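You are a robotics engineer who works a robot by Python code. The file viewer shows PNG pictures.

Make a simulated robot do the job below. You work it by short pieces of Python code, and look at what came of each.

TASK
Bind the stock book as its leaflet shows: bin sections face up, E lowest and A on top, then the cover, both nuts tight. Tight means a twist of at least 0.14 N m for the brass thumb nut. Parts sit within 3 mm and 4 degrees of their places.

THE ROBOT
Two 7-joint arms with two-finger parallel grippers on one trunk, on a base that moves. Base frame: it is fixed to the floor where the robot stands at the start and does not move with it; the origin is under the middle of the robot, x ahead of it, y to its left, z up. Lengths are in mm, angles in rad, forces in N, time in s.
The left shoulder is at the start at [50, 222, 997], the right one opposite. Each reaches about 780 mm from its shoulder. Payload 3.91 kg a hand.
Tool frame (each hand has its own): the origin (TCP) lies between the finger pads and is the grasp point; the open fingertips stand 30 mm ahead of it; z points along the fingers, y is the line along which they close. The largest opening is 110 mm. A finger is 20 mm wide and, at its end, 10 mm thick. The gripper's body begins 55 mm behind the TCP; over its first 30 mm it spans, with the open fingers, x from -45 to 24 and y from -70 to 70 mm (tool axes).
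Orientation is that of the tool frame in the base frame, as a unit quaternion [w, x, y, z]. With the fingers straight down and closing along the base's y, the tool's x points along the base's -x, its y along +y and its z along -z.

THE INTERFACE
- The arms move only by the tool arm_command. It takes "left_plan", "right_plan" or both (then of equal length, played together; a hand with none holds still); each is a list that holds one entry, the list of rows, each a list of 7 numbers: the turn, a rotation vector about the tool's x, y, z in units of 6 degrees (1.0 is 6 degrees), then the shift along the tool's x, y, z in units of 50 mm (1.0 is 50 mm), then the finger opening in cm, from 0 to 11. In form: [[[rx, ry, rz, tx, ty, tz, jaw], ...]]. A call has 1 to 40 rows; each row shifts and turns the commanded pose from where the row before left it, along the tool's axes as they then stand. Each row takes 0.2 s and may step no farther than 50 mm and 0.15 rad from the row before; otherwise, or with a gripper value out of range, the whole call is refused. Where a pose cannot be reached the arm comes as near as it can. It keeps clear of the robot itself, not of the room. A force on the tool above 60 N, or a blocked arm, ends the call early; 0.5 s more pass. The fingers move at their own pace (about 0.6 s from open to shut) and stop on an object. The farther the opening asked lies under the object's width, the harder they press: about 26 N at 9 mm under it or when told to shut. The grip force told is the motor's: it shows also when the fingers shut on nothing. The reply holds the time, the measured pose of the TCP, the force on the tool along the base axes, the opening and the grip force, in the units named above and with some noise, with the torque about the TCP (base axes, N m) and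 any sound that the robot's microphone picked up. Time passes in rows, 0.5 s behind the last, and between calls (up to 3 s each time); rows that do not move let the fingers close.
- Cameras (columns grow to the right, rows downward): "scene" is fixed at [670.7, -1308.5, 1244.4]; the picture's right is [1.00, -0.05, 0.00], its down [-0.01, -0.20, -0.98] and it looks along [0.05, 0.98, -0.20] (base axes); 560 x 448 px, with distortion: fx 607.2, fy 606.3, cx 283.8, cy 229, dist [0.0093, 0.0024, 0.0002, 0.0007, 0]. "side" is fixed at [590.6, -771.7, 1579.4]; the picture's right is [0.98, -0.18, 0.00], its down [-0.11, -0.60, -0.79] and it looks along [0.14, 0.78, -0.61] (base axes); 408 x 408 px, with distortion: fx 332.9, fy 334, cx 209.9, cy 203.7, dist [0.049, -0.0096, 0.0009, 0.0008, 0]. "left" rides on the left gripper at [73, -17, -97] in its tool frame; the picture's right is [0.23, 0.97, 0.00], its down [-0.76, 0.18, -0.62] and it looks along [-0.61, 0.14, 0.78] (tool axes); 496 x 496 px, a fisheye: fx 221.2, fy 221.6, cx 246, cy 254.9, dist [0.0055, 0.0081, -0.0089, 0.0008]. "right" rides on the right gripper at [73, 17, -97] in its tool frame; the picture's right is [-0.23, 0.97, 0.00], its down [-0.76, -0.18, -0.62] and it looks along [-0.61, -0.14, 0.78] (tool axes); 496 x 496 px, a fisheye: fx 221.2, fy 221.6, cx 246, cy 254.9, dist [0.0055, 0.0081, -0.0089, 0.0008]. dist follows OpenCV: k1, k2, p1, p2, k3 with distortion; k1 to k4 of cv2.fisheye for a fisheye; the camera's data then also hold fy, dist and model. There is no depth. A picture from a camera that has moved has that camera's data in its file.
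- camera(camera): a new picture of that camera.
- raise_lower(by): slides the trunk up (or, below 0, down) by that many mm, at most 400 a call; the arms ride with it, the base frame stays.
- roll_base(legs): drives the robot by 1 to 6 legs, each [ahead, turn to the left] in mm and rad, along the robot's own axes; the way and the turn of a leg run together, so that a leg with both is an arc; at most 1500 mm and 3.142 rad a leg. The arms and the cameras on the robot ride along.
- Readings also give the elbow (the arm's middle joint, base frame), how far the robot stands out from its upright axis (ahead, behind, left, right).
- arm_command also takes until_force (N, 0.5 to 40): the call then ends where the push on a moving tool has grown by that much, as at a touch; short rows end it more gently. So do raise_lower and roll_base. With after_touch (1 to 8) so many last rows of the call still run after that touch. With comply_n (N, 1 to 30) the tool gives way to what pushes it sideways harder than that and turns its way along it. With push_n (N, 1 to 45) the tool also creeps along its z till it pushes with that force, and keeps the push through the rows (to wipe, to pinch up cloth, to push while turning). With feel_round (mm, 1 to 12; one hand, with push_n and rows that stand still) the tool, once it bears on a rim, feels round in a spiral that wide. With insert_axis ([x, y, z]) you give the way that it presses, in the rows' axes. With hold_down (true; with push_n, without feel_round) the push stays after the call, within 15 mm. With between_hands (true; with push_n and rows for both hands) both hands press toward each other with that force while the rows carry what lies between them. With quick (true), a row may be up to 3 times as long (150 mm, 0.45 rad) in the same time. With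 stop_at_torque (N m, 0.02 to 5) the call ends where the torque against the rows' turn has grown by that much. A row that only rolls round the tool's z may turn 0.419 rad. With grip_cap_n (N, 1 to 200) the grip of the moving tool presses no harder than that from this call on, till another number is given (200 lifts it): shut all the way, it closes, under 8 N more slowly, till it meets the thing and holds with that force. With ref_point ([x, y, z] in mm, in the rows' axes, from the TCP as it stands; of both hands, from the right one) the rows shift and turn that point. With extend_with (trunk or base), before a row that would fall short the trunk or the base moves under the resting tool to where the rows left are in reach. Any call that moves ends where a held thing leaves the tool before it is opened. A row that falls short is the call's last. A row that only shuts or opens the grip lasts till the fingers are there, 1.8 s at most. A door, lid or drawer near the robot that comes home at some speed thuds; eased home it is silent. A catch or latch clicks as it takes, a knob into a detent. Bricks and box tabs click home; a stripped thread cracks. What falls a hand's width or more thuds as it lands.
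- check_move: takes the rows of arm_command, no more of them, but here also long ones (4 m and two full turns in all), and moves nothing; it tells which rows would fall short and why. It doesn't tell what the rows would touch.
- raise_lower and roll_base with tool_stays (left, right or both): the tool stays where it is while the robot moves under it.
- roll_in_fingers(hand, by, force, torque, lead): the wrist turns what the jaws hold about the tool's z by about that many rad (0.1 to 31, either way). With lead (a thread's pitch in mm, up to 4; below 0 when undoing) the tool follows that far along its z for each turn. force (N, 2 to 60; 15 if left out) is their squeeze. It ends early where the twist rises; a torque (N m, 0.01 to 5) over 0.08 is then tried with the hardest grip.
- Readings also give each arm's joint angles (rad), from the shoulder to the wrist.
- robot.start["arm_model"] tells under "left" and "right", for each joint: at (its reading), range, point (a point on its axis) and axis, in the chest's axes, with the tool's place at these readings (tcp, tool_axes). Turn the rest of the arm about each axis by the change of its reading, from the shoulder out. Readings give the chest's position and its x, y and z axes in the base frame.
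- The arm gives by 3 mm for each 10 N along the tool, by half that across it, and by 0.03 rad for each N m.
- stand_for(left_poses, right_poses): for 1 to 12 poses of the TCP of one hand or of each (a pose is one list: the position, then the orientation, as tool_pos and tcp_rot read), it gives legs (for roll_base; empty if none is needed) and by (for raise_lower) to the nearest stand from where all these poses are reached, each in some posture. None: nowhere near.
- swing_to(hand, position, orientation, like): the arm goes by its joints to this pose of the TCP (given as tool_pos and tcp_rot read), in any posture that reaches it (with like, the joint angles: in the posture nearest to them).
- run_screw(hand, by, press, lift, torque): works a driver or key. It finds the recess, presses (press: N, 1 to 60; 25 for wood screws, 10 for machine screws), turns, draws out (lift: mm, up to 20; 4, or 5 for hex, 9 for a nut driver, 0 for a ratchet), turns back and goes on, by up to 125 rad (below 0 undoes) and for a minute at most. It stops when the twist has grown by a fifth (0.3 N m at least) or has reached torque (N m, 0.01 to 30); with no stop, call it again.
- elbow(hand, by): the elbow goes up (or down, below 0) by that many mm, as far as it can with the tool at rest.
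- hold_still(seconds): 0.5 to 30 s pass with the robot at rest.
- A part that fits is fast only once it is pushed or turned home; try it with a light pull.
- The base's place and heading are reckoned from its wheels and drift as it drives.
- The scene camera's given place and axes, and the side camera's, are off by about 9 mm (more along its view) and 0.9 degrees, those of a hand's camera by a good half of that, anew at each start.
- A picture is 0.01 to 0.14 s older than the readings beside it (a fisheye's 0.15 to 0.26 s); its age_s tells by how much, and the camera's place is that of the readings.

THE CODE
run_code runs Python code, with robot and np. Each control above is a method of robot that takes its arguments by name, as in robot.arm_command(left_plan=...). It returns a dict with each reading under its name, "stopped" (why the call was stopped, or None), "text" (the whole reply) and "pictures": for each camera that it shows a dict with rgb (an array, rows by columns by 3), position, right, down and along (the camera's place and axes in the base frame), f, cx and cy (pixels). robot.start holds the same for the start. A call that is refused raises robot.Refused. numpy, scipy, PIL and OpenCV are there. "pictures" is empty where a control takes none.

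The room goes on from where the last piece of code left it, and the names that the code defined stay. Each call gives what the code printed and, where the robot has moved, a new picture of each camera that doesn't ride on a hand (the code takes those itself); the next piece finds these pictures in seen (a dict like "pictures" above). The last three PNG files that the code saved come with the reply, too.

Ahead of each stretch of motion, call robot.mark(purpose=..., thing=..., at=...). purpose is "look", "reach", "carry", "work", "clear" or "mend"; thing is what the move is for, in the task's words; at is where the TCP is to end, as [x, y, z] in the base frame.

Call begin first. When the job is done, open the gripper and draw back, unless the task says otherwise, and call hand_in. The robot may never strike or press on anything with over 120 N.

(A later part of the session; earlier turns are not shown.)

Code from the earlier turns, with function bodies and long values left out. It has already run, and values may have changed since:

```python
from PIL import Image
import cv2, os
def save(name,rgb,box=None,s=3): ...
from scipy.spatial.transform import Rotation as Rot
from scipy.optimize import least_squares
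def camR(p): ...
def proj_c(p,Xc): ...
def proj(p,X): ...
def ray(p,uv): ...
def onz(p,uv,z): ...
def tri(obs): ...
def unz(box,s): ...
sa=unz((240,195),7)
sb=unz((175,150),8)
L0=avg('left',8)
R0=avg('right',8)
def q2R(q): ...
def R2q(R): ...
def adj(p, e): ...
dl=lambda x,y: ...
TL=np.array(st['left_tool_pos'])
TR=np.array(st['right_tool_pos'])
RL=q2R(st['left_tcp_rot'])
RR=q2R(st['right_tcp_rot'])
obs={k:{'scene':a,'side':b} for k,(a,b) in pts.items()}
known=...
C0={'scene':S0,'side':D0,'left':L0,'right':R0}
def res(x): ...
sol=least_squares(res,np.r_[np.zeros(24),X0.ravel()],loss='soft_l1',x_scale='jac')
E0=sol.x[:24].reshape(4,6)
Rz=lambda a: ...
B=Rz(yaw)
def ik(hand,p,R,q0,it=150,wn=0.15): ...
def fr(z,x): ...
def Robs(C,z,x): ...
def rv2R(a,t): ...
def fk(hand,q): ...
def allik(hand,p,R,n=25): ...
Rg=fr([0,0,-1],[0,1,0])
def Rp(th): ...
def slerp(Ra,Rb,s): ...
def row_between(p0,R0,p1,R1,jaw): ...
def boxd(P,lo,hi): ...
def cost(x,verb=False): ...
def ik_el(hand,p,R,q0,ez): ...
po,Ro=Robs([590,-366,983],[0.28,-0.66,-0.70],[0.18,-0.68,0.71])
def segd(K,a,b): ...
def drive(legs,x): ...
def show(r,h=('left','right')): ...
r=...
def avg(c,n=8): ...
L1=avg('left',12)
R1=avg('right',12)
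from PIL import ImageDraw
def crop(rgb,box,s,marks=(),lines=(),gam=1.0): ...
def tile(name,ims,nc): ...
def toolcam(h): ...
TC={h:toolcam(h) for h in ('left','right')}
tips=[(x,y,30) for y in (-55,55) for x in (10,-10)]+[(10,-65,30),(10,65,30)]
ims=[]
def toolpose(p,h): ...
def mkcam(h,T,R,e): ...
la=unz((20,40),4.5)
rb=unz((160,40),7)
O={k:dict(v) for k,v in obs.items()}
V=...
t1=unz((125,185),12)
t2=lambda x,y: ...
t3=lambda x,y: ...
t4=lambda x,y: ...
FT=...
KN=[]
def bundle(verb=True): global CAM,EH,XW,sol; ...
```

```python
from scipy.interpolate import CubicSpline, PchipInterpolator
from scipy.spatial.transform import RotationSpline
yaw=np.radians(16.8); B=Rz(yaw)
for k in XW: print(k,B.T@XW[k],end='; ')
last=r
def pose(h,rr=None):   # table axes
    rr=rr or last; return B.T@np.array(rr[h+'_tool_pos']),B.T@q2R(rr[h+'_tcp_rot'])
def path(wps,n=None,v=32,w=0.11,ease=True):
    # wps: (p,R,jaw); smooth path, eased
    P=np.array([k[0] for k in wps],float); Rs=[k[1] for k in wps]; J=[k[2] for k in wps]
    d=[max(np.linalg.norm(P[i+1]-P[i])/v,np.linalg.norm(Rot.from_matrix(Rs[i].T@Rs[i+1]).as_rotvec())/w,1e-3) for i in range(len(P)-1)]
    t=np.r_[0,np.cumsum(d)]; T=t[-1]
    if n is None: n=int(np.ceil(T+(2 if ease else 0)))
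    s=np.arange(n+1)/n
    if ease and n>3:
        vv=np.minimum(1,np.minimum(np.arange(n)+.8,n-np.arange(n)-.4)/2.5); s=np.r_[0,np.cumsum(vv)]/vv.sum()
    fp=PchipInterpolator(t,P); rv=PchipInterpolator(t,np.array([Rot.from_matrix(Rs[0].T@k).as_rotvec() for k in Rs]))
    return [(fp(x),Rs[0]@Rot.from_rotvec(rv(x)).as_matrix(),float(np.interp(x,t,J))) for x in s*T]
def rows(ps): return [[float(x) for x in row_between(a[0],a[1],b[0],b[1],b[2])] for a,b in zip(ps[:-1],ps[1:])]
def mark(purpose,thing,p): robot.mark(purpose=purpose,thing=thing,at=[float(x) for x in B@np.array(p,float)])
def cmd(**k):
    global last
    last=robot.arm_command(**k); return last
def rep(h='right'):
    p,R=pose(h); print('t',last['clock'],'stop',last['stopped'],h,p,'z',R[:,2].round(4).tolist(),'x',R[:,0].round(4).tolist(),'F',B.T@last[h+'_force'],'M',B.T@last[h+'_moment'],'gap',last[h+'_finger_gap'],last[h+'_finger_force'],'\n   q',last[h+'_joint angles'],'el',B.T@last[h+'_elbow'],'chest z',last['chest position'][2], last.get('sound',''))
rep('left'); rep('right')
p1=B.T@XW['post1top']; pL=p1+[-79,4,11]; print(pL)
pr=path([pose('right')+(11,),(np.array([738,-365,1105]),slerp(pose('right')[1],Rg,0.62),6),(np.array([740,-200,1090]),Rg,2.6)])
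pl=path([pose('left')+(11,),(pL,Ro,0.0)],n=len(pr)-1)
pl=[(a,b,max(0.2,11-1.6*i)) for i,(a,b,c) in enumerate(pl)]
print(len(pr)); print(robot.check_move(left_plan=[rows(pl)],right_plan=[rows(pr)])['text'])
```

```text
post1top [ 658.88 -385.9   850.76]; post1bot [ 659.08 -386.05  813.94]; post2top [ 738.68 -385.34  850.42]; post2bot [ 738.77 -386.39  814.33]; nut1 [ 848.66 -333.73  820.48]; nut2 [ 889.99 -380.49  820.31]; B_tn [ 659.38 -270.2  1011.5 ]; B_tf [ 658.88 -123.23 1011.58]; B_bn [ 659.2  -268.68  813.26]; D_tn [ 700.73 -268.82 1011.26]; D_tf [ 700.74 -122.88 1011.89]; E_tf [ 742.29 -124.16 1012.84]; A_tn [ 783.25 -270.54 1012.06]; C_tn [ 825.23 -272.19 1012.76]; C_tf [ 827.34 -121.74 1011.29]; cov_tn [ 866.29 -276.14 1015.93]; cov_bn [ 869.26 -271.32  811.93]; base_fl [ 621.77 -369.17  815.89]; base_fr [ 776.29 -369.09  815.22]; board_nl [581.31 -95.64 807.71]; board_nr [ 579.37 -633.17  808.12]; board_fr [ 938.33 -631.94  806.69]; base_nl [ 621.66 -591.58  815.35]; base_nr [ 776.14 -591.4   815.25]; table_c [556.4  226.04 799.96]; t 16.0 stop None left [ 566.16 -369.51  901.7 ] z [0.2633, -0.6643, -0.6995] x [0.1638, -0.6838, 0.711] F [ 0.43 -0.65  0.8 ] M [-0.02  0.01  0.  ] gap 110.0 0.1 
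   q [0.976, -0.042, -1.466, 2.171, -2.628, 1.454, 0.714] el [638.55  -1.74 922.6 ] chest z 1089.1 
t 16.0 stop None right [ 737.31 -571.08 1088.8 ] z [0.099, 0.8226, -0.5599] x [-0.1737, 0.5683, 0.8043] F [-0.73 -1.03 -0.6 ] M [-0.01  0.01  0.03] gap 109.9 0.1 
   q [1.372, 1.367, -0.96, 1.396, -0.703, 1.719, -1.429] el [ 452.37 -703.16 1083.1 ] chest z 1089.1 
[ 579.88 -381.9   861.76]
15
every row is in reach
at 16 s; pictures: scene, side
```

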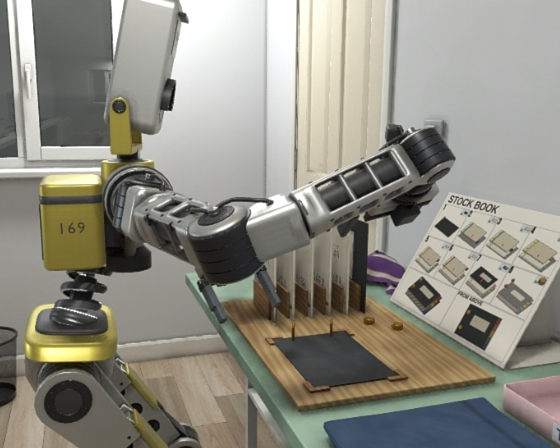

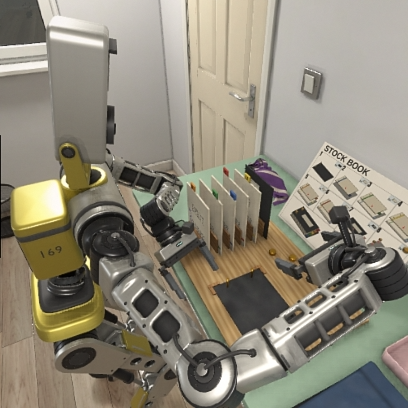

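```python
mark('reach','bin section E',pr[-1][0])
cmd(left_plan=[rows(pl)],right_plan=[rows(pr)]); rep('left'); rep('right')
L2=avg('left',12); R2=avg('right',12)
save('a.png',L2['rgb'],None,2.4); save('b.png',R2['rgb'],None,2.4)
```

```text
t 19.4 stop None left [ 580.45 -380.3   861.1 ] z [0.2814, -0.6567, -0.6997] x [0.1823, -0.6793, 0.7109] F [0.03 0.1  0.3 ] M [-0.02  0.02  0.01] gap 0.0 20.7 
   q [0.923, -0.023, -1.534, 2.07, -2.712, 1.344, 0.703] el [626.07   1.2  907.7 ] chest z 1088.2 
t 19.4 stop None right [ 738.69 -200.46 1090.4 ] z [-0.0004, -0.0028, -1.0] x [-0.0006, 1.0, -0.0028] F [0.09 0.29 0.5 ] M [-0.02 -0.02  0.  ] gap 26.4 0.0 
   q [2.011, 0.23, -1.494, 1.489, -1.154, 1.773, -0.274] el [ 646.66 -465.47 1216.3 ] chest z 1088.2
at 19 s; pictures: scene, side, a.png, b.png
```

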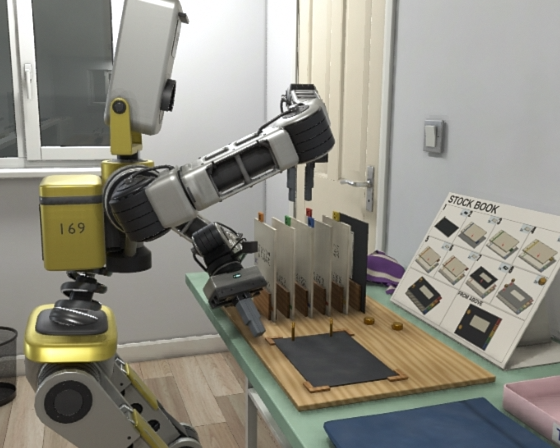

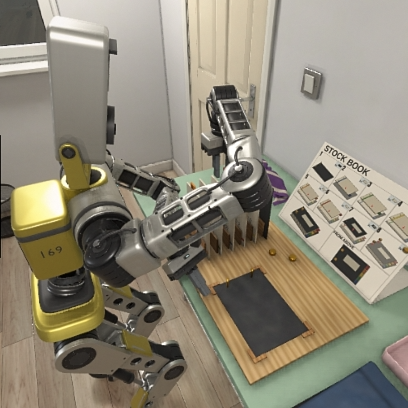

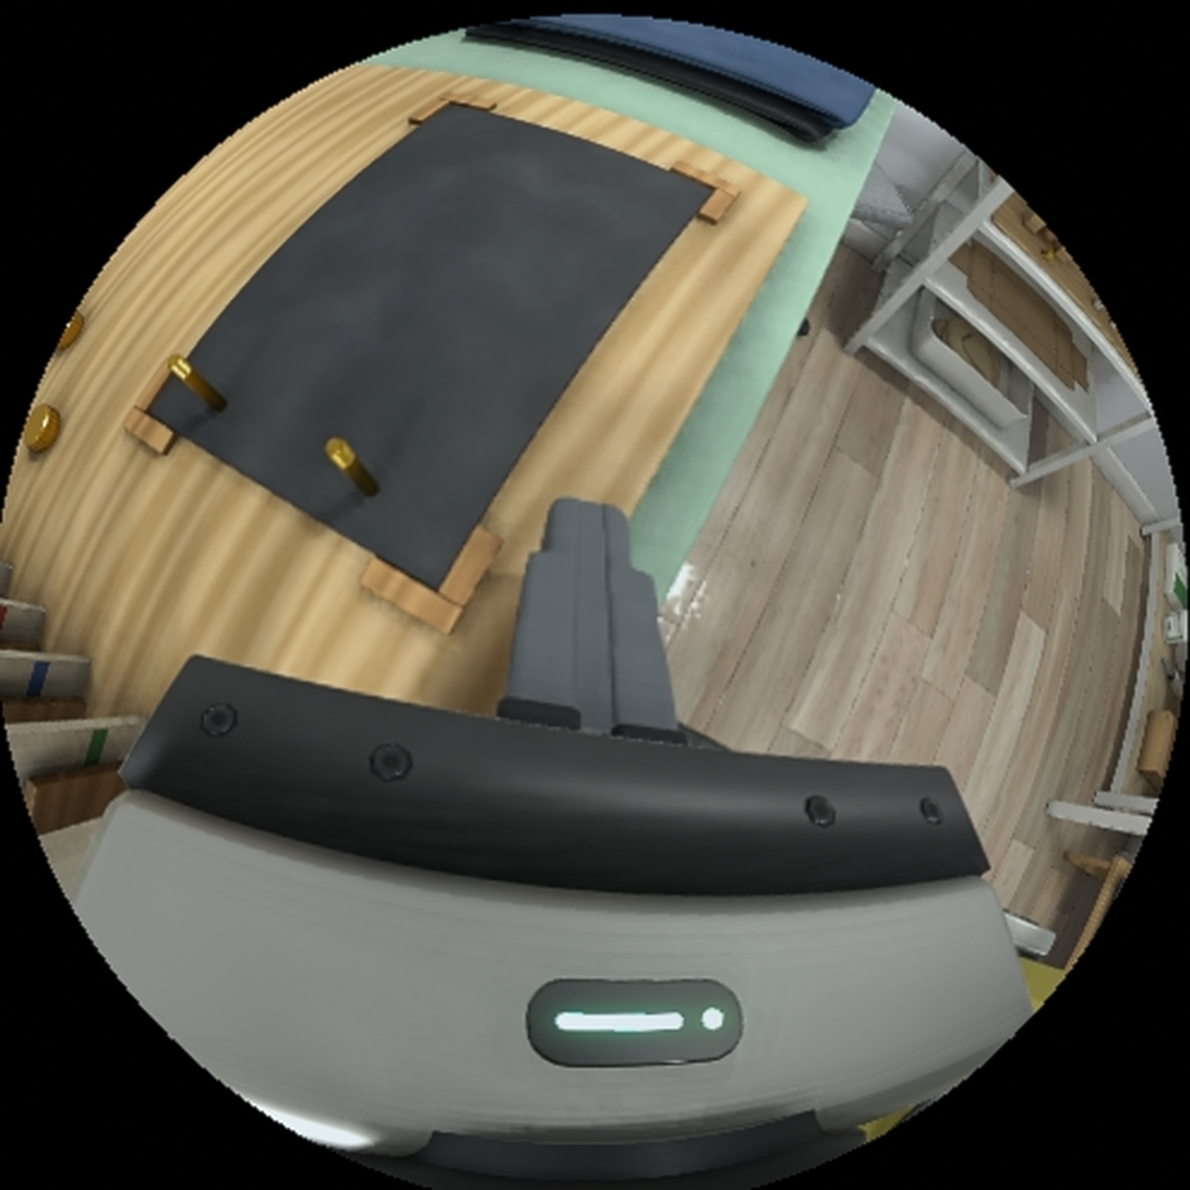

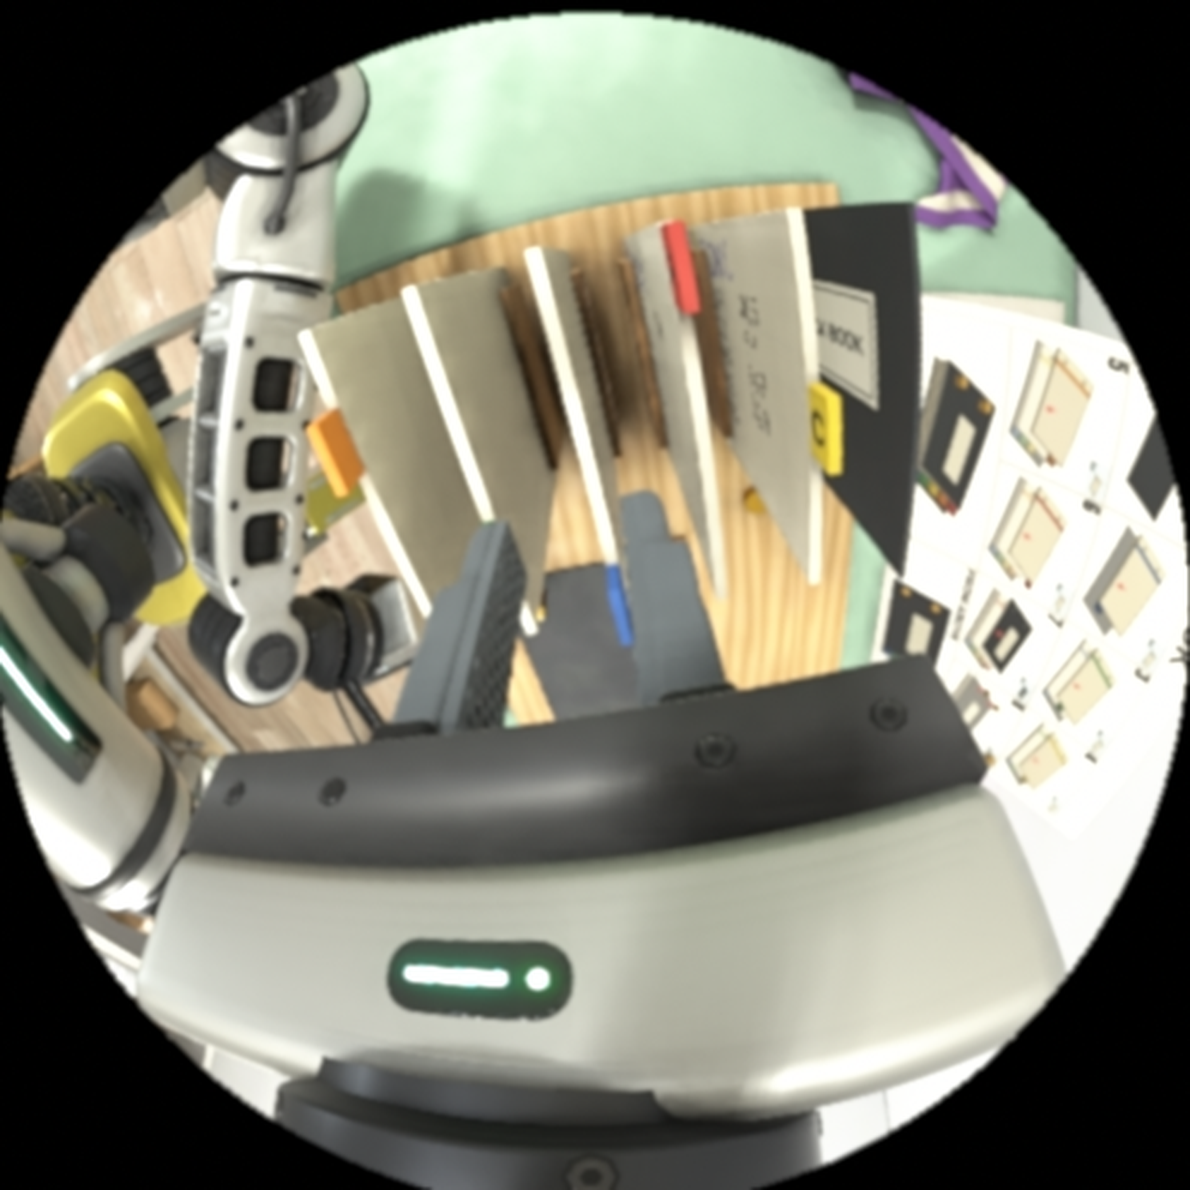

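```python
def hcam(p,h):
    T,R=toolpose(p,h); T2=np.array(last[h+'_tool_pos']); R2_=q2R(last[h+'_tcp_rot'])
    return (T+T2)/2,slerp(R,R2_,0.4)
V['L2']=('left',)+hcam(L2,'left')+(1,); V['R2']=('right',)+hcam(R2,'right')+(1,)
cl=mkcam('left',*V['L2'][1:3],EH['left']); cr=mkcam('right',*V['R2'][1:3],EH['right'])
XA=np.array(list(XW.values()))
crop(R2['rgb'],(115,65,395,275),5,proj(cr,XA)).save('a.png')
crop(L2['rgb'],(45,135,215,270),8,proj(cl,XA)).save('b.png')
crop(L2['rgb'],(160,25,345,105),7,proj(cl,XA)).save('c.png')
```

```text
at 19 s; pictures: a.png, b.png, c.png
```

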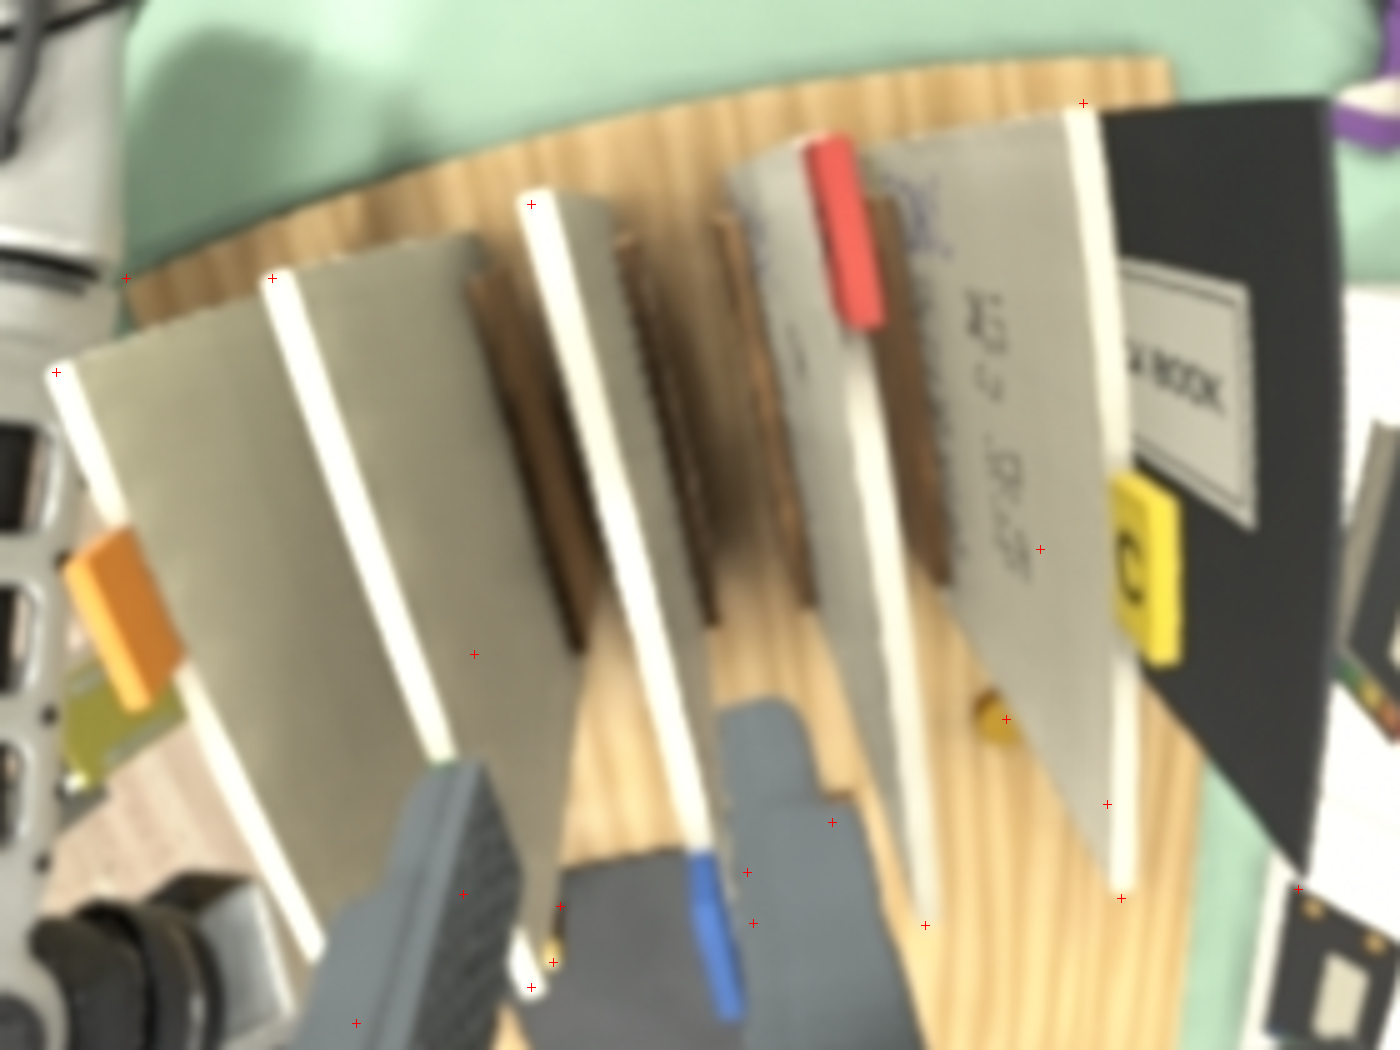

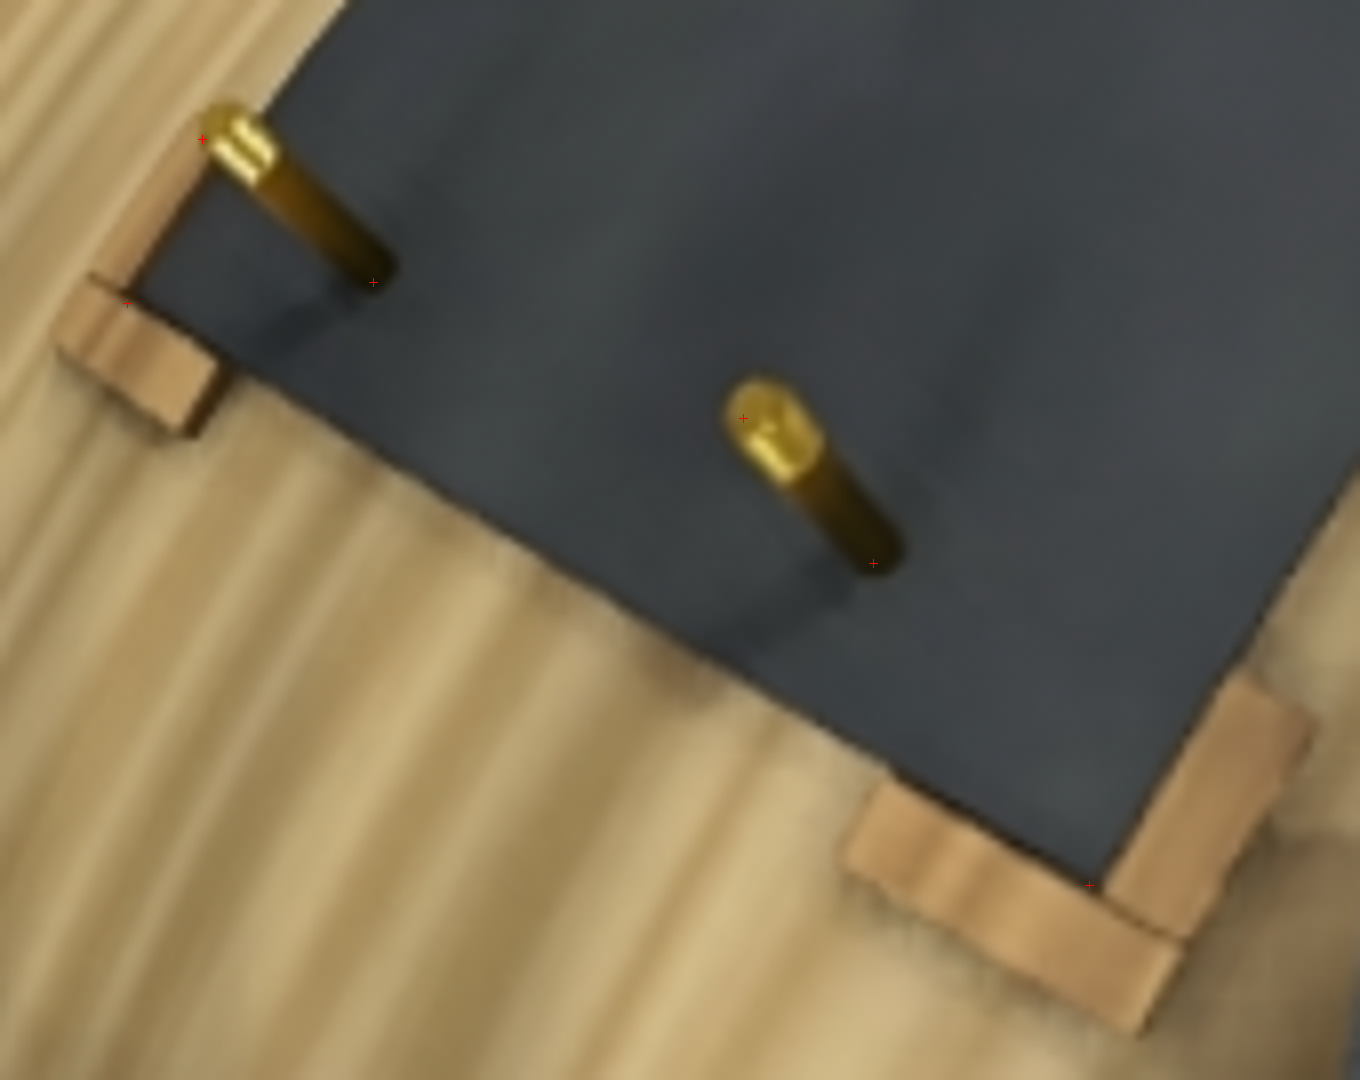

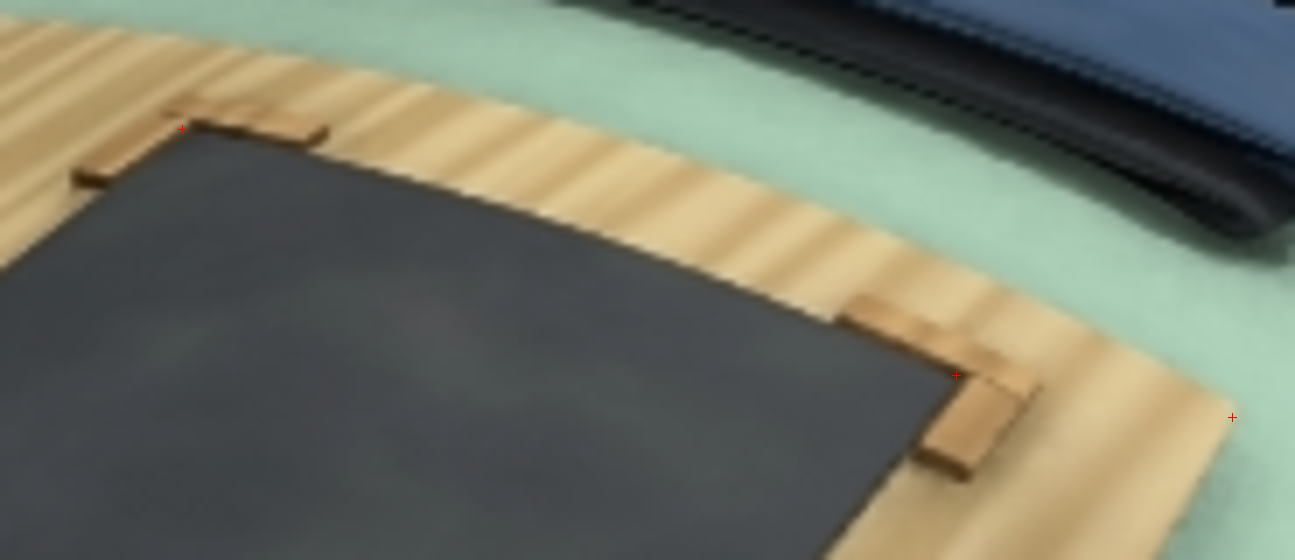

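```python
za=unz((115,65),5); zb=unz((45,135),8); zc=unz((160,25),7)
for k,uv in dict(B_tf=(58,367),D_tf=(275,273),E_tf=(535,191),C_tf=(1081,110),C_tn=(1122,892),A_tn=(930,922),D_tn=(535,997),cov_tn=(1303,880)).items(): O[k]['R2']=za(*uv)
for k,uv in dict(post2top=(224,122),post2bot=(376,272),post1top=(757,409),post1bot=(877,550),base_fl=(1101,890),base_fr=(130,296)).items(): O[k]['L2']=zb(*uv)
for k,uv in dict(base_nl=(969,373),base_nr=(189,121),board_nr=(1242,406)).items(): O[k]['L2']=zc(*uv)
O['post2top']['L1']=la(318,545)
O['cov_tf']={'R2':za(1326,98),'R1':rb(860,118),'side':sb(568,120)}
O['nut1']['L2']=np.array([38,426])/2.4-.5
bundle()
cr=CAM['R2']
for n,a,b in [('E far',(516,195),(553,187)),('E mid',(603,520),(636,510)),('D',(258,278),(292,267)),('C',(1063,111),(1099,108)),('cov',(1318,98),(1334,98))]:
    print(n,B.T@onz(cr,za(*a),1012),B.T@onz(cr,za(*b),1012))
cl=CAM['L2']
for n,a,b,z in [('top1',(729,432),(787,386),851),('shank1',(812,515),(858,478),830),('top2',(205,138),(243,104),851)]:
    print(n,np.linalg.norm(onz(cl,zb(*a),z)-onz(cl,zb(*b),z)))
```

```text
[[-2.7  -2.85  3.75  0.48 -0.   -0.66]
 [-1.52  8.67 -3.23  0.08 -0.07  0.36]
 [ 1.9  -0.07  5.71 -0.24  0.18 -0.1 ]
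 [ 4.99  0.33  0.2   0.07  0.03 -0.01]] [1.52 5.28 0.51]
[[-0.17 -0.06  0.   -0.28  0.54 -0.42]
 [-0.07 -0.07 -0.01 -0.59  0.41 -1.03]
 [-0.33  0.05  0.16 -0.32  0.62 -0.74]
 [ 0.26 -0.65  0.36  0.2  -1.11  0.23]
 [ 0.17  0.61 -0.27  0.75  0.72  1.42]
 [-0.13 -0.06  0.02  0.   -0.01 -0.33]]
yaw [np.float64(16.56), np.float64(16.77), np.float64(16.72)] [np.float64(16.66), np.float64(16.76), np.float64(16.86)]
post1top [ 658.57 -386.32  850.93] {'scene': [-0.1, -0.1], 'side': [0.2, 0.0], 'left': [-0.3, -0.8], 'right': [0.2, 0.4], 'L1': [0.3, 0.2], 'R1': [-0.6, 0.3], 'L2': [-0.2, -0.0]}
post1bot [ 659.2  -386.49  814.29] {'scene': [-0.1, -0.2], 'side': [0.1, 0.1], 'left': [0.3, -0.0], 'L1': [-0.2, -0.3], 'R1': [0.2, 0.0], 'L2': [0.4, 0.3]}
post2top [ 738.28 -386.52  850.37] {'scene': [-0.0, 0.4], 'side': [0.2, 0.4], 'L1': [-0.4, -0.5], 'R1': [-0.1, 0.7], 'L2': [-1.0, 0.2]}
post2bot [ 738.79 -386.71  814.59] {'scene': [-0.1, -0.2], 'side': [0.1, -0.2], 'L1': [-0.0, 0.2], 'R1': [0.4, 0.6], 'L2': [0.2, 0.0]}
nut1 [ 848.4  -334.64  820.95] {'scene': [0.0, -0.1], 'side': [0.2, 0.6], 'L1': [-0.1, -0.2], 'R1': [-0.1, 0.0], 'L2': [-0.0, 0.4]}
nut2 [ 889.85 -381.03  820.52] {'scene': [-0.0, -0.2], 'side': [0.1, 0.5], 'L1': [0.1, 0.1], 'R1': [0.1, -0.2]}
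B_tn [ 659.41 -270.37 1011.52] {'scene': [-0.1, 0.2], 'side': [0.2, 0.2], 'R1': [-0.1, -0.7]}
B_tf [ 659.28 -122.34 1011.19] {'scene': [0.1, 0.0], 'side': [-0.2, -0.0], 'R2': [0.0, 0.0]}
B_bn [ 659.19 -269.03  813.33] {'scene': [-0.1, -0.0], 'side': [-0.0, -0.4], 'R1': [0.2, 1.4]}
D_tn [ 700.5  -270.82 1012.02] {'scene': [0.2, -0.0], 'side': [0.3, 0.3], 'R1': [-0.4, -0.4], 'R2': [-0.1, -0.1]}
D_tf [ 701.09 -122.14 1011.51] {'scene': [0.1, 0.2], 'side': [-0.0, -0.1], 'R1': [-0.1, -0.3], 'R2': [-0.0, 0.0]}
E_tf [ 743.06 -122.3  1012.  ] {'scene': [0.4, 0.4], 'side': [-0.2, -0.2], 'R1': [-0.1, -0.4], 'R2': [-0.0, 0.0]}
A_tn [ 783.8  -270.14 1011.84] {'scene': [0.3, 0.2], 'side': [0.0, 0.0], 'R1': [0.0, -0.6], 'R2': [-0.3, 0.0]}
C_tn [ 825.56 -271.42 1012.22] {'scene': [-0.2, 0.2], 'side': [0.0, 0.0], 'R1': [0.1, -0.1], 'R2': [0.2, 0.1]}
C_tf [ 826.84 -122.81 1011.38] {'scene': [-0.1, 0.0], 'side': [-0.1, 0.2], 'R1': [-0.2, -0.1], 'R2': [0.2, -0.0]}
cov_tn [ 867.31 -274.73 1015.26] {'scene': [-0.3, 0.0], 'side': [-0.1, -0.3], 'R1': [0.6, 0.5], 'R2': [-0.0, 0.1]}
cov_bn [ 869.26 -271.72  811.96] {'scene': [-0.1, -0.0], 'side': [-0.1, -0.1], 'R1': [0.2, 0.2]}
base_fl [ 621.36 -369.17  815.9 ] {'scene': [-0.9, -0.3], 'side': [0.1, -0.2], 'left': [0.7, -0.2], 'right': [-0.5, -1.2], 'L1': [0.0, 0.3], 'R1': [0.1, 0.4], 'L2': [-0.2, -0.9]}
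base_fr [ 776.32 -369.28  815.28] {'scene': [0.2, -0.2], 'side': [-0.1, -0.2], 'L1': [0.2, 0.3], 'R1': [0.1, 0.1], 'L2': [0.1, -0.1]}
board_nl [581.41 -95.94 807.72] {'scene': [0.1, 0.1], 'side': [-0.1, -0.2], 'left': [-0.3, 0.2], 'right': [0.5, -0.5], 'R1': [-0.1, 0.1]}
board_nr [ 579.18 -633.91  808.82] {'scene': [0.6, -0.1], 'side': [-0.1, -0.0], 'left': [0.1, 0.3], 'right': [-0.2, 1.0], 'L1': [0.7, 0.2], 'L2': [-0.1, 0.8]}
board_fr [ 937.99 -632.52  807.08] {'scene': [0.1, -0.3], 'side': [0.0, 0.0], 'L1': [0.5, 1.8]}
base_nl [ 621.23 -592.    815.62] {'scene': [0.1, 0.2], 'side': [-0.3, -0.3], 'left': [-0.4, -0.2], 'right': [-0.2, -0.5], 'L1': [0.2, -0.2], 'L2': [-0.3, -0.2]}
base_nr [ 776.01 -591.82  815.73] {'scene': [-0.1, 0.4], 'side': [-0.2, -0.1], 'left': [-0.3, 0.5], 'L1': [-0.6, -0.8], 'L2': [0.2, 0.1]}
table_c [556.74 225.84 799.72] {'scene': [0.2, -0.0], 'side': [-0.3, 0.1], 'left': [0.2, -0.2], 'right': [-0.2, 0.5]}
cov_tf [ 869.93 -120.54 1013.49] {'R2': [-0.1, -0.0], 'R1': [-0.0, -0.4], 'side': [0.3, 0.2]}
[[0.2, 0.0], [0.2, -0.0], [0.2, -0.3], [-0.3, 0.2], [0.3, -0.3], [0.5, 0.1], [-0.3, -0.3], [-0.2, 0.2]]
E far [ 740.24 -122.11 1012.  ] [ 745.81 -122.38 1012.  ]
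E mid [ 739.95 -176.53 1012.  ] [ 745.53 -176.12 1012.  ]
D [ 698.37 -121.91 1012.  ] [ 704.17 -122.18 1012.  ]
C [ 823.5  -122.85 1012.  ] [ 829.48 -122.64 1012.  ]
cov [ 869.35 -120.6  1012.  ] [ 872.57 -120.42 1012.  ]
top1 5.9442768410914955
shank1 5.379724522207374
top2 5.1665054168683024
at 19 s; pictures: none, as the robot has not moved
```

```python
ct=adj(TC['left'],EH['left'])
for uv in [(190,657),(947,768)]: print('body corner',onz(ct,np.array(uv)/2.4-.5,-55))
print('divider',B.T@tri([(CAM['scene'],sa(215,690)),(CAM['side'],sb(244,742))])[0])
def cur(view): return B.T@V[view][1],B.T@V[view][2]
p0,R0_=cur('R2'); print(p0,R0_.round(4).tolist())
gz=1009.7; G={'E':[742.9,-196.5,gz]}
ps=path([(p0,R0_,2.6),(np.array(G['E'])+[0,0,42],Rg,2.6),(np.array(G['E']),Rg,2.6)],v=18)
mark('reach','bin section E',G['E'])
cmd(right_plan=[rows(ps)]); rep()
R3=avg('right',6); save('a.png',R3['rgb'],None,2.2)
```

```text
body corner [ 22.72 -53.73 -55.  ]
body corner [ 23.36  53.27 -55.  ]
divider [ 656.52 -249.65  869.35]
[ 738.31 -200.32 1090.69] [[-0.0008, 1.0, 0.0004], [1.0, 0.0008, -0.0011], [-0.0011, 0.0004, -1.0]]
t 21.2 stop None right [ 744.41 -194.67 1008.5 ] z [0.0012, -0.0016, -1.0] x [-0.0006, 1.0, -0.0016] F [0.18 0.26 0.2 ] M [ 0.01 -0.01 -0.01] gap 26.4 0.2 
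   q [1.876, 0.246, -1.578, 1.6, -1.274, 1.63, -0.23] el [ 656.65 -468.38 1176.2 ] chest z 1088.2
at 21 s; pictures: scene, side, a.png
```

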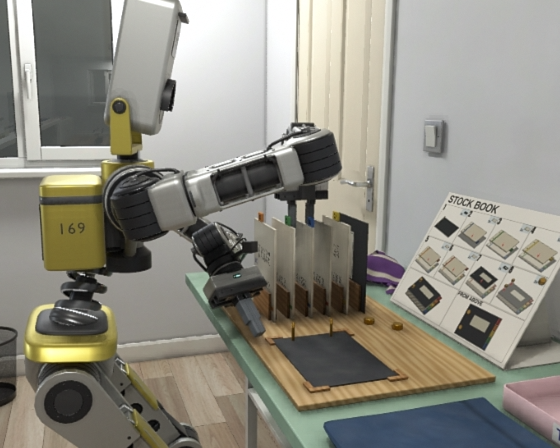

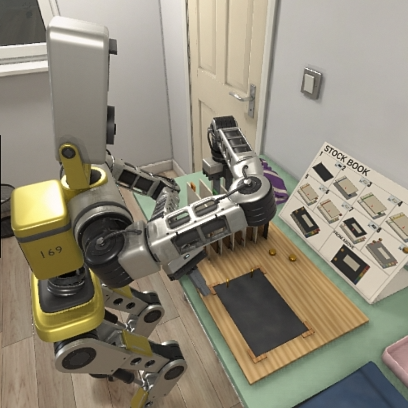

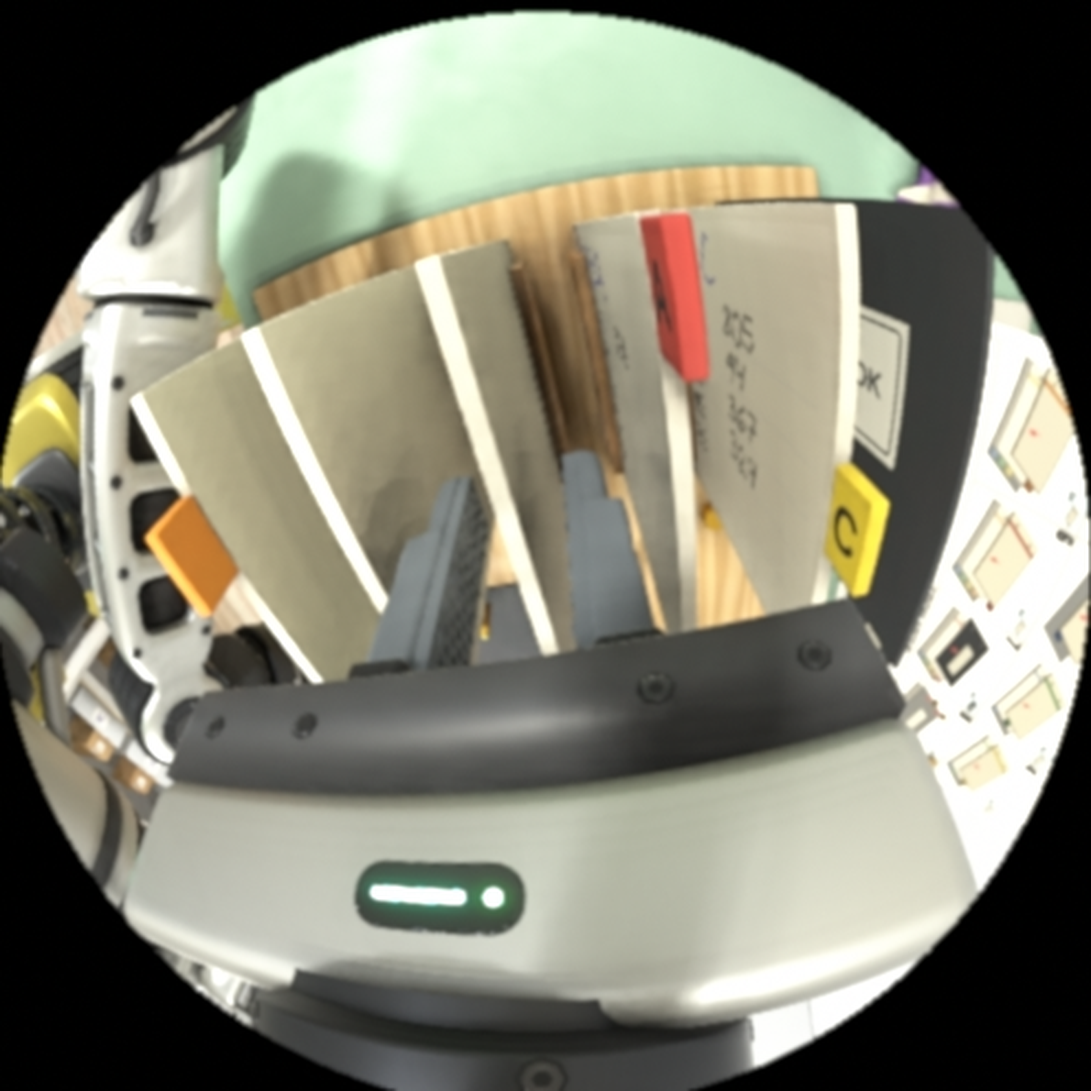

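```python
def view(p,h):
    T,R=hcam(p,h); return B.T@T,B.T@R,mkcam(h,B.T@T,B.T@R,EH[h])
T,R,c=view(R3,'right'); print(T,R.round(4).tolist(),B.T@toolpose(R3,'right')[0])
XB={k:B.T@v for k,v in XW.items()}
crop(R3['rgb'],(50,80,400,310),4,proj(c,np.array(list(XB.values())))).save('a.png')
def edgefit(p,c,u0,z=1011.7,vs=np.arange(-195,-128,6.),bright=True):
    g=p['f32'].mean(2); out=[]
    for v in vs:
        us=u0+np.arange(-8,8.01,.25); uv=proj(c,np.c_[us,np.full_like(us,v),np.full_like(us,z)]).astype(np.float32)
        I=cv2.remap(g,uv[:,0][None],uv[:,1][None],cv2.INTER_CUBIC)[0]; d=np.gradient(I)*(1 if bright else -1)
        out.append((v,us[d.argmax()],us[d.argmin()]))
    out=np.array(out); m=out[:,1:].mean(1); k=np.polyfit(out[:,0]+196.5,m,1)
    us=u0; vv=np.arange(-132,-112,.1); uv=proj(c,np.c_[np.polyval(k,vv+196.5),vv,np.full_like(vv,z)]).astype(np.float32)
    I=cv2.remap(g,uv[:,0][None],uv[:,1][None],cv2.INTER_CUBIC)[0]; d=np.convolve(np.gradient(I),np.ones(7)/7,'same')*(1 if bright else -1)
    return dict(u=round(k[1],2),slope=round(k[0],4),w=round(np.median(out[:,2]-out[:,1]),2),vend=round(vv[d.argmin()],2),rms=round(np.std(m-np.polyval(k,out[:,0]+196.5)),2))
print(edgefit(R3,c,743),edgefit(R3,c,701))
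V['R3']=('right',)+hcam(R3,'right')+(1,)
```

```text
[ 744.11 -194.43 1009.41] [[-0.0011, 1.0, 0.0012], [1.0, 0.0011, -0.0017], [-0.0017, 0.0012, -1.0]] [ 743.82 -194.2  1010.31]
{'u': np.float64(742.38), 'slope': np.float64(0.0325), 'w': np.float64(5.0), 'vend': np.float64(-121.7), 'rms': np.float64(0.66)} {'u': np.float64(702.25), 'slope': np.float64(0.0061), 'w': np.float64(5.5), 'vend': np.float64(-121.5), 'rms': np.float64(0.06)}
at 21 s; pictures: a.png
```

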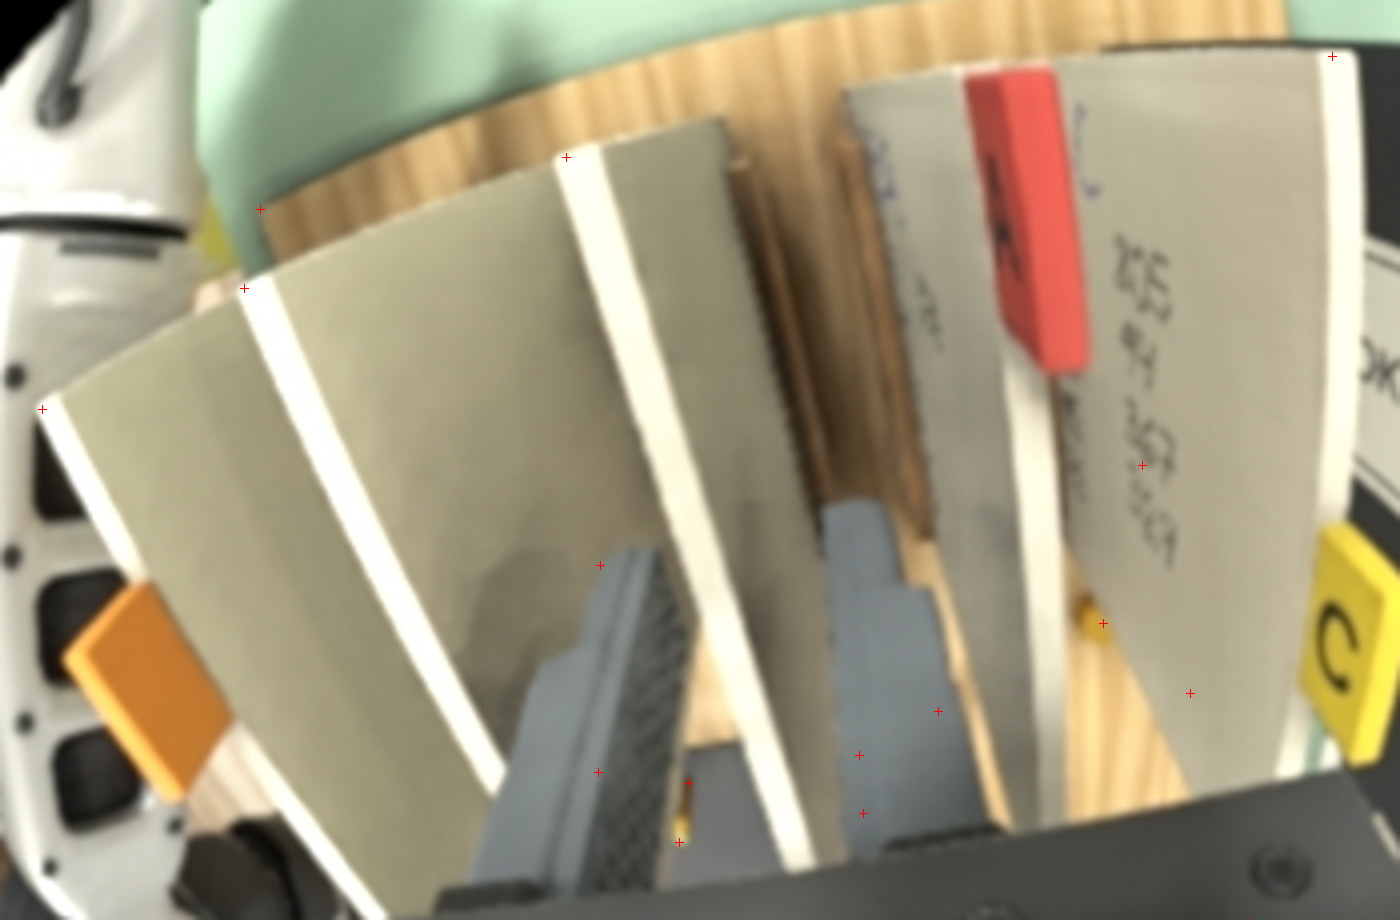

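```python
def Rx(a): return Rot.from_rotvec([a,0,0]).as_matrix()
def Rsw(psi,phi): return Rz(-psi)@Rg@Rx(phi)
th=np.radians(10)
print(np.abs(Rsw(np.pi/2,np.pi/2-th)-Rp(th)).max())
PM=np.array([698.7,-386.5,850.7])
def sm(x): x=np.clip(x,0,1); return x*x*(3-2*x)
def resample(dense,v=36,w=0.125,a=2.5,b=3.0):
    d=[max(np.linalg.norm(q[0]-p[0])/(min(v,p[3]) if len(p)>3 else v),np.linalg.norm(Rot.from_matrix(p[1].T@q[1]).as_rotvec())/w,1e-6) for p,q in zip(dense[:-1],dense[1:])]
    t=np.r_[0,np.cumsum(d)]; n=2
    while True:
        vv=np.minimum(1,np.minimum((np.arange(n)+.8)/a,(n-np.arange(n)-.4)/b))
        if vv.sum()>=t[-1]: break
        n+=1
    out=[]
    for x in np.r_[0,np.cumsum(vv)]/vv.sum()*t[-1]:
        i=min(np.searchsorted(t,x,'right')-1,len(d)-1); f=(x-t[i])/d[i]; p,q=dense[i],dense[i+1]
        out.append((p[0]*(1-f)+q[0]*f,slerp(p[1],q[1],f),p[2]*(1-f)+q[2]*f))
    return out
def carry(p0,hin,Hend,th,Rend=None):
    hin=np.array(hin,float); H0=p0+Rg@hin; u=H0[0]; um=u+(6 if u<670 else 0)
    t=[0,1,1.45,2.0,2.9,4.6,6]
    W=np.array([H0,H0+[0,0,58],[u,H0[1]-22,H0[2]+72],[um,H0[1]-85,H0[2]+73],[um,-358,H0[2]+73],[Hend[0]+(um-Hend[0])*.25+4,Hend[1]-4,Hend[2]+22],Hend])
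    f=PchipInterpolator(t,W); D=[]
    dR=Rot.from_matrix(Rp(th).T@(Rp(th) if Rend is None else Rend)).as_rotvec()
    for s in np.linspace(0,6,240):
        a=np.clip((s-2.7)/3.15,0,1); a=0.5*a+0.5*sm(a)
        R=Rsw(a*np.pi/2,a*(np.pi/2-th))@Rot.from_rotvec(dR*a).as_matrix(); D.append((f(s)-R@hin,R,0.,24 if s<1 else 40))
    return resample(D,v=40)
CP=np.array([744.3,-195.3,1009.2])
mark('reach','bin section E',CP)
cmd(right_plan=[[[0,0,0,0,0,0,0.]]*2]); rep()
hin=[-1.2,0,183.5]
ps=carry(CP,hin,PM+[0,0,20],th); print(len(ps),ps[-1][0])
print(robot.check_move(right_plan=[rows(ps)])['text'])
for p,R,j in ps[::2]: print(p,p+R@[74,0,198],p+R@[-74,0,198])
```

```text
2.220446049250313e-16
t 21.9 stop None right [ 744.34 -194.54 1008.4 ] z [0.0024, -0.0032, -1.0] x [-0.0006, 1.0, -0.0032] F [-0.03  0.95 -0.5 ] M [ 0.02 -0.02 -0.03] gap 4.6 25.9 
   q [1.876, 0.246, -1.578, 1.6, -1.274, 1.63, -0.229] el [ 656.65 -468.38 1176.2 ] chest z 1088.2 
27 [ 699.9  -567.21  902.56]
every row is in reach
[ 744.3 -195.3 1009.2] [ 744.3 -121.3  811.2] [ 744.3 -269.3  811.2]
[ 744.3  -195.3  1033.73] [ 744.3  -121.3   835.73] [ 744.3  -269.3   835.73]
[ 744.3  -212.39 1080.44] [ 744.3  -138.39  882.44] [ 744.3  -286.39  882.44]
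[ 744.3  -290.94 1082.2 ] [ 744.3  -216.94  884.2 ] [ 744.3  -364.94  884.2 ]
[ 753.28 -356.86 1081.98] [ 747.71 -282.44  884.22] [ 739.61 -430.22  884.22]
[ 778.38 -379.13 1077.61] [ 755.38 -297.39  884.04] [ 720.43 -441.2   884.04]
[ 795.62 -406.21 1067.96] [ 759.75 -308.98  883.74] [ 699.12 -443.99  883.73]
[ 804.51 -438.15 1053.5 ] [ 763.18 -319.5   883.51] [ 678.91 -441.17  883.51]
[ 803.99 -472.37 1034.64] [ 766.51 -329.51  883.42] [ 661.44 -433.74  883.41]
[ 793.98 -505.25 1011.86] [ 770.35 -339.04  883.42] [ 648.01 -422.34  883.42]
[ 774.64 -533.84  984.95] [ 774.16 -348.84  882.72] [ 638.67 -408.38  882.71]
[ 746.23 -555.79  953.37] [ 776.27 -359.83  880.05] [ 632.18 -393.63  880.04]
[ 713.53 -567.22  919.23] [ 776.02 -370.27  874.67] [ 628.28 -379.    874.67]
[ 699.9  -567.21  902.56] [ 773.9  -372.22  868.18] [ 625.9  -372.22  868.18]
at 22 s; pictures: scene, side
```

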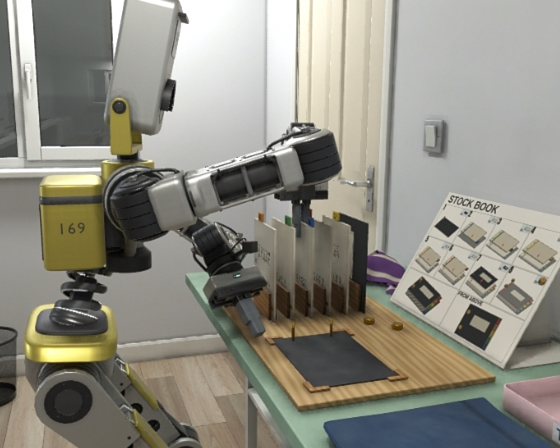

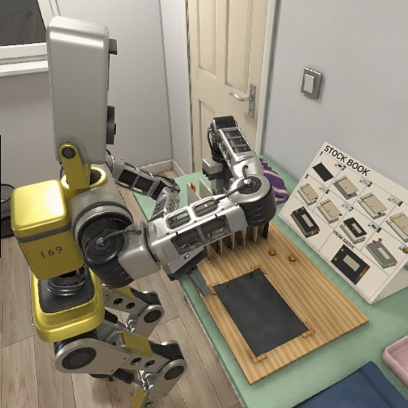

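```python
mark('carry','bin section E',ps[-1][0])
cmd(right_plan=[rows(ps)]); rep(); rep('left'); CP,CR=ps[-1][:2]
L3=avg('left',12); R4=avg('right',6)
print(B.T@toolpose(R4,'right')[0],(B.T@toolpose(R4,'right')[1]).round(4).tolist(),B.T@toolpose(L3,'left')[0])
save('a.png',L3['rgb'],(20,20,340,300),4); save('b.png',R4['rgb'],None,2)
```

```text
t 27.6 stop None right [ 700.32 -567.64  901.2 ] z [0.0026, 0.9848, -0.1737] x [1.0, -0.0026, 0.0002] F [ 0.54  0.05 -1.3 ] M [-0.1   0.04 -0.02] gap 4.6 25.8 
   q [1.328, 1.379, -1.826, 1.286, -0.115, 1.602, -0.501] el [ 448.12 -703.76 1067.6 ] chest z 1091.4 
t 27.6 stop None left [ 580.4  -380.49  860.8 ] z [0.2814, -0.6567, -0.6997] x [0.1823, -0.6793, 0.7109] F [-0.73  0.01  0.8 ] M [-0.03  0.02  0.02] gap 0.0 20.0 
   q [0.922, -0.023, -1.538, 2.066, -2.717, 1.34, 0.703] el [626.12   0.35 910.2 ] chest z 1091.4 
[ 698.91 -568.18  899.74] [[1.0, 0.0001, 0.0021], [-0.0021, -0.1749, 0.9846], [0.0005, -0.9846, -0.1749]] [ 579.99 -381.13  861.91]
at 28 s; pictures: scene, side, a.png, b.png
```

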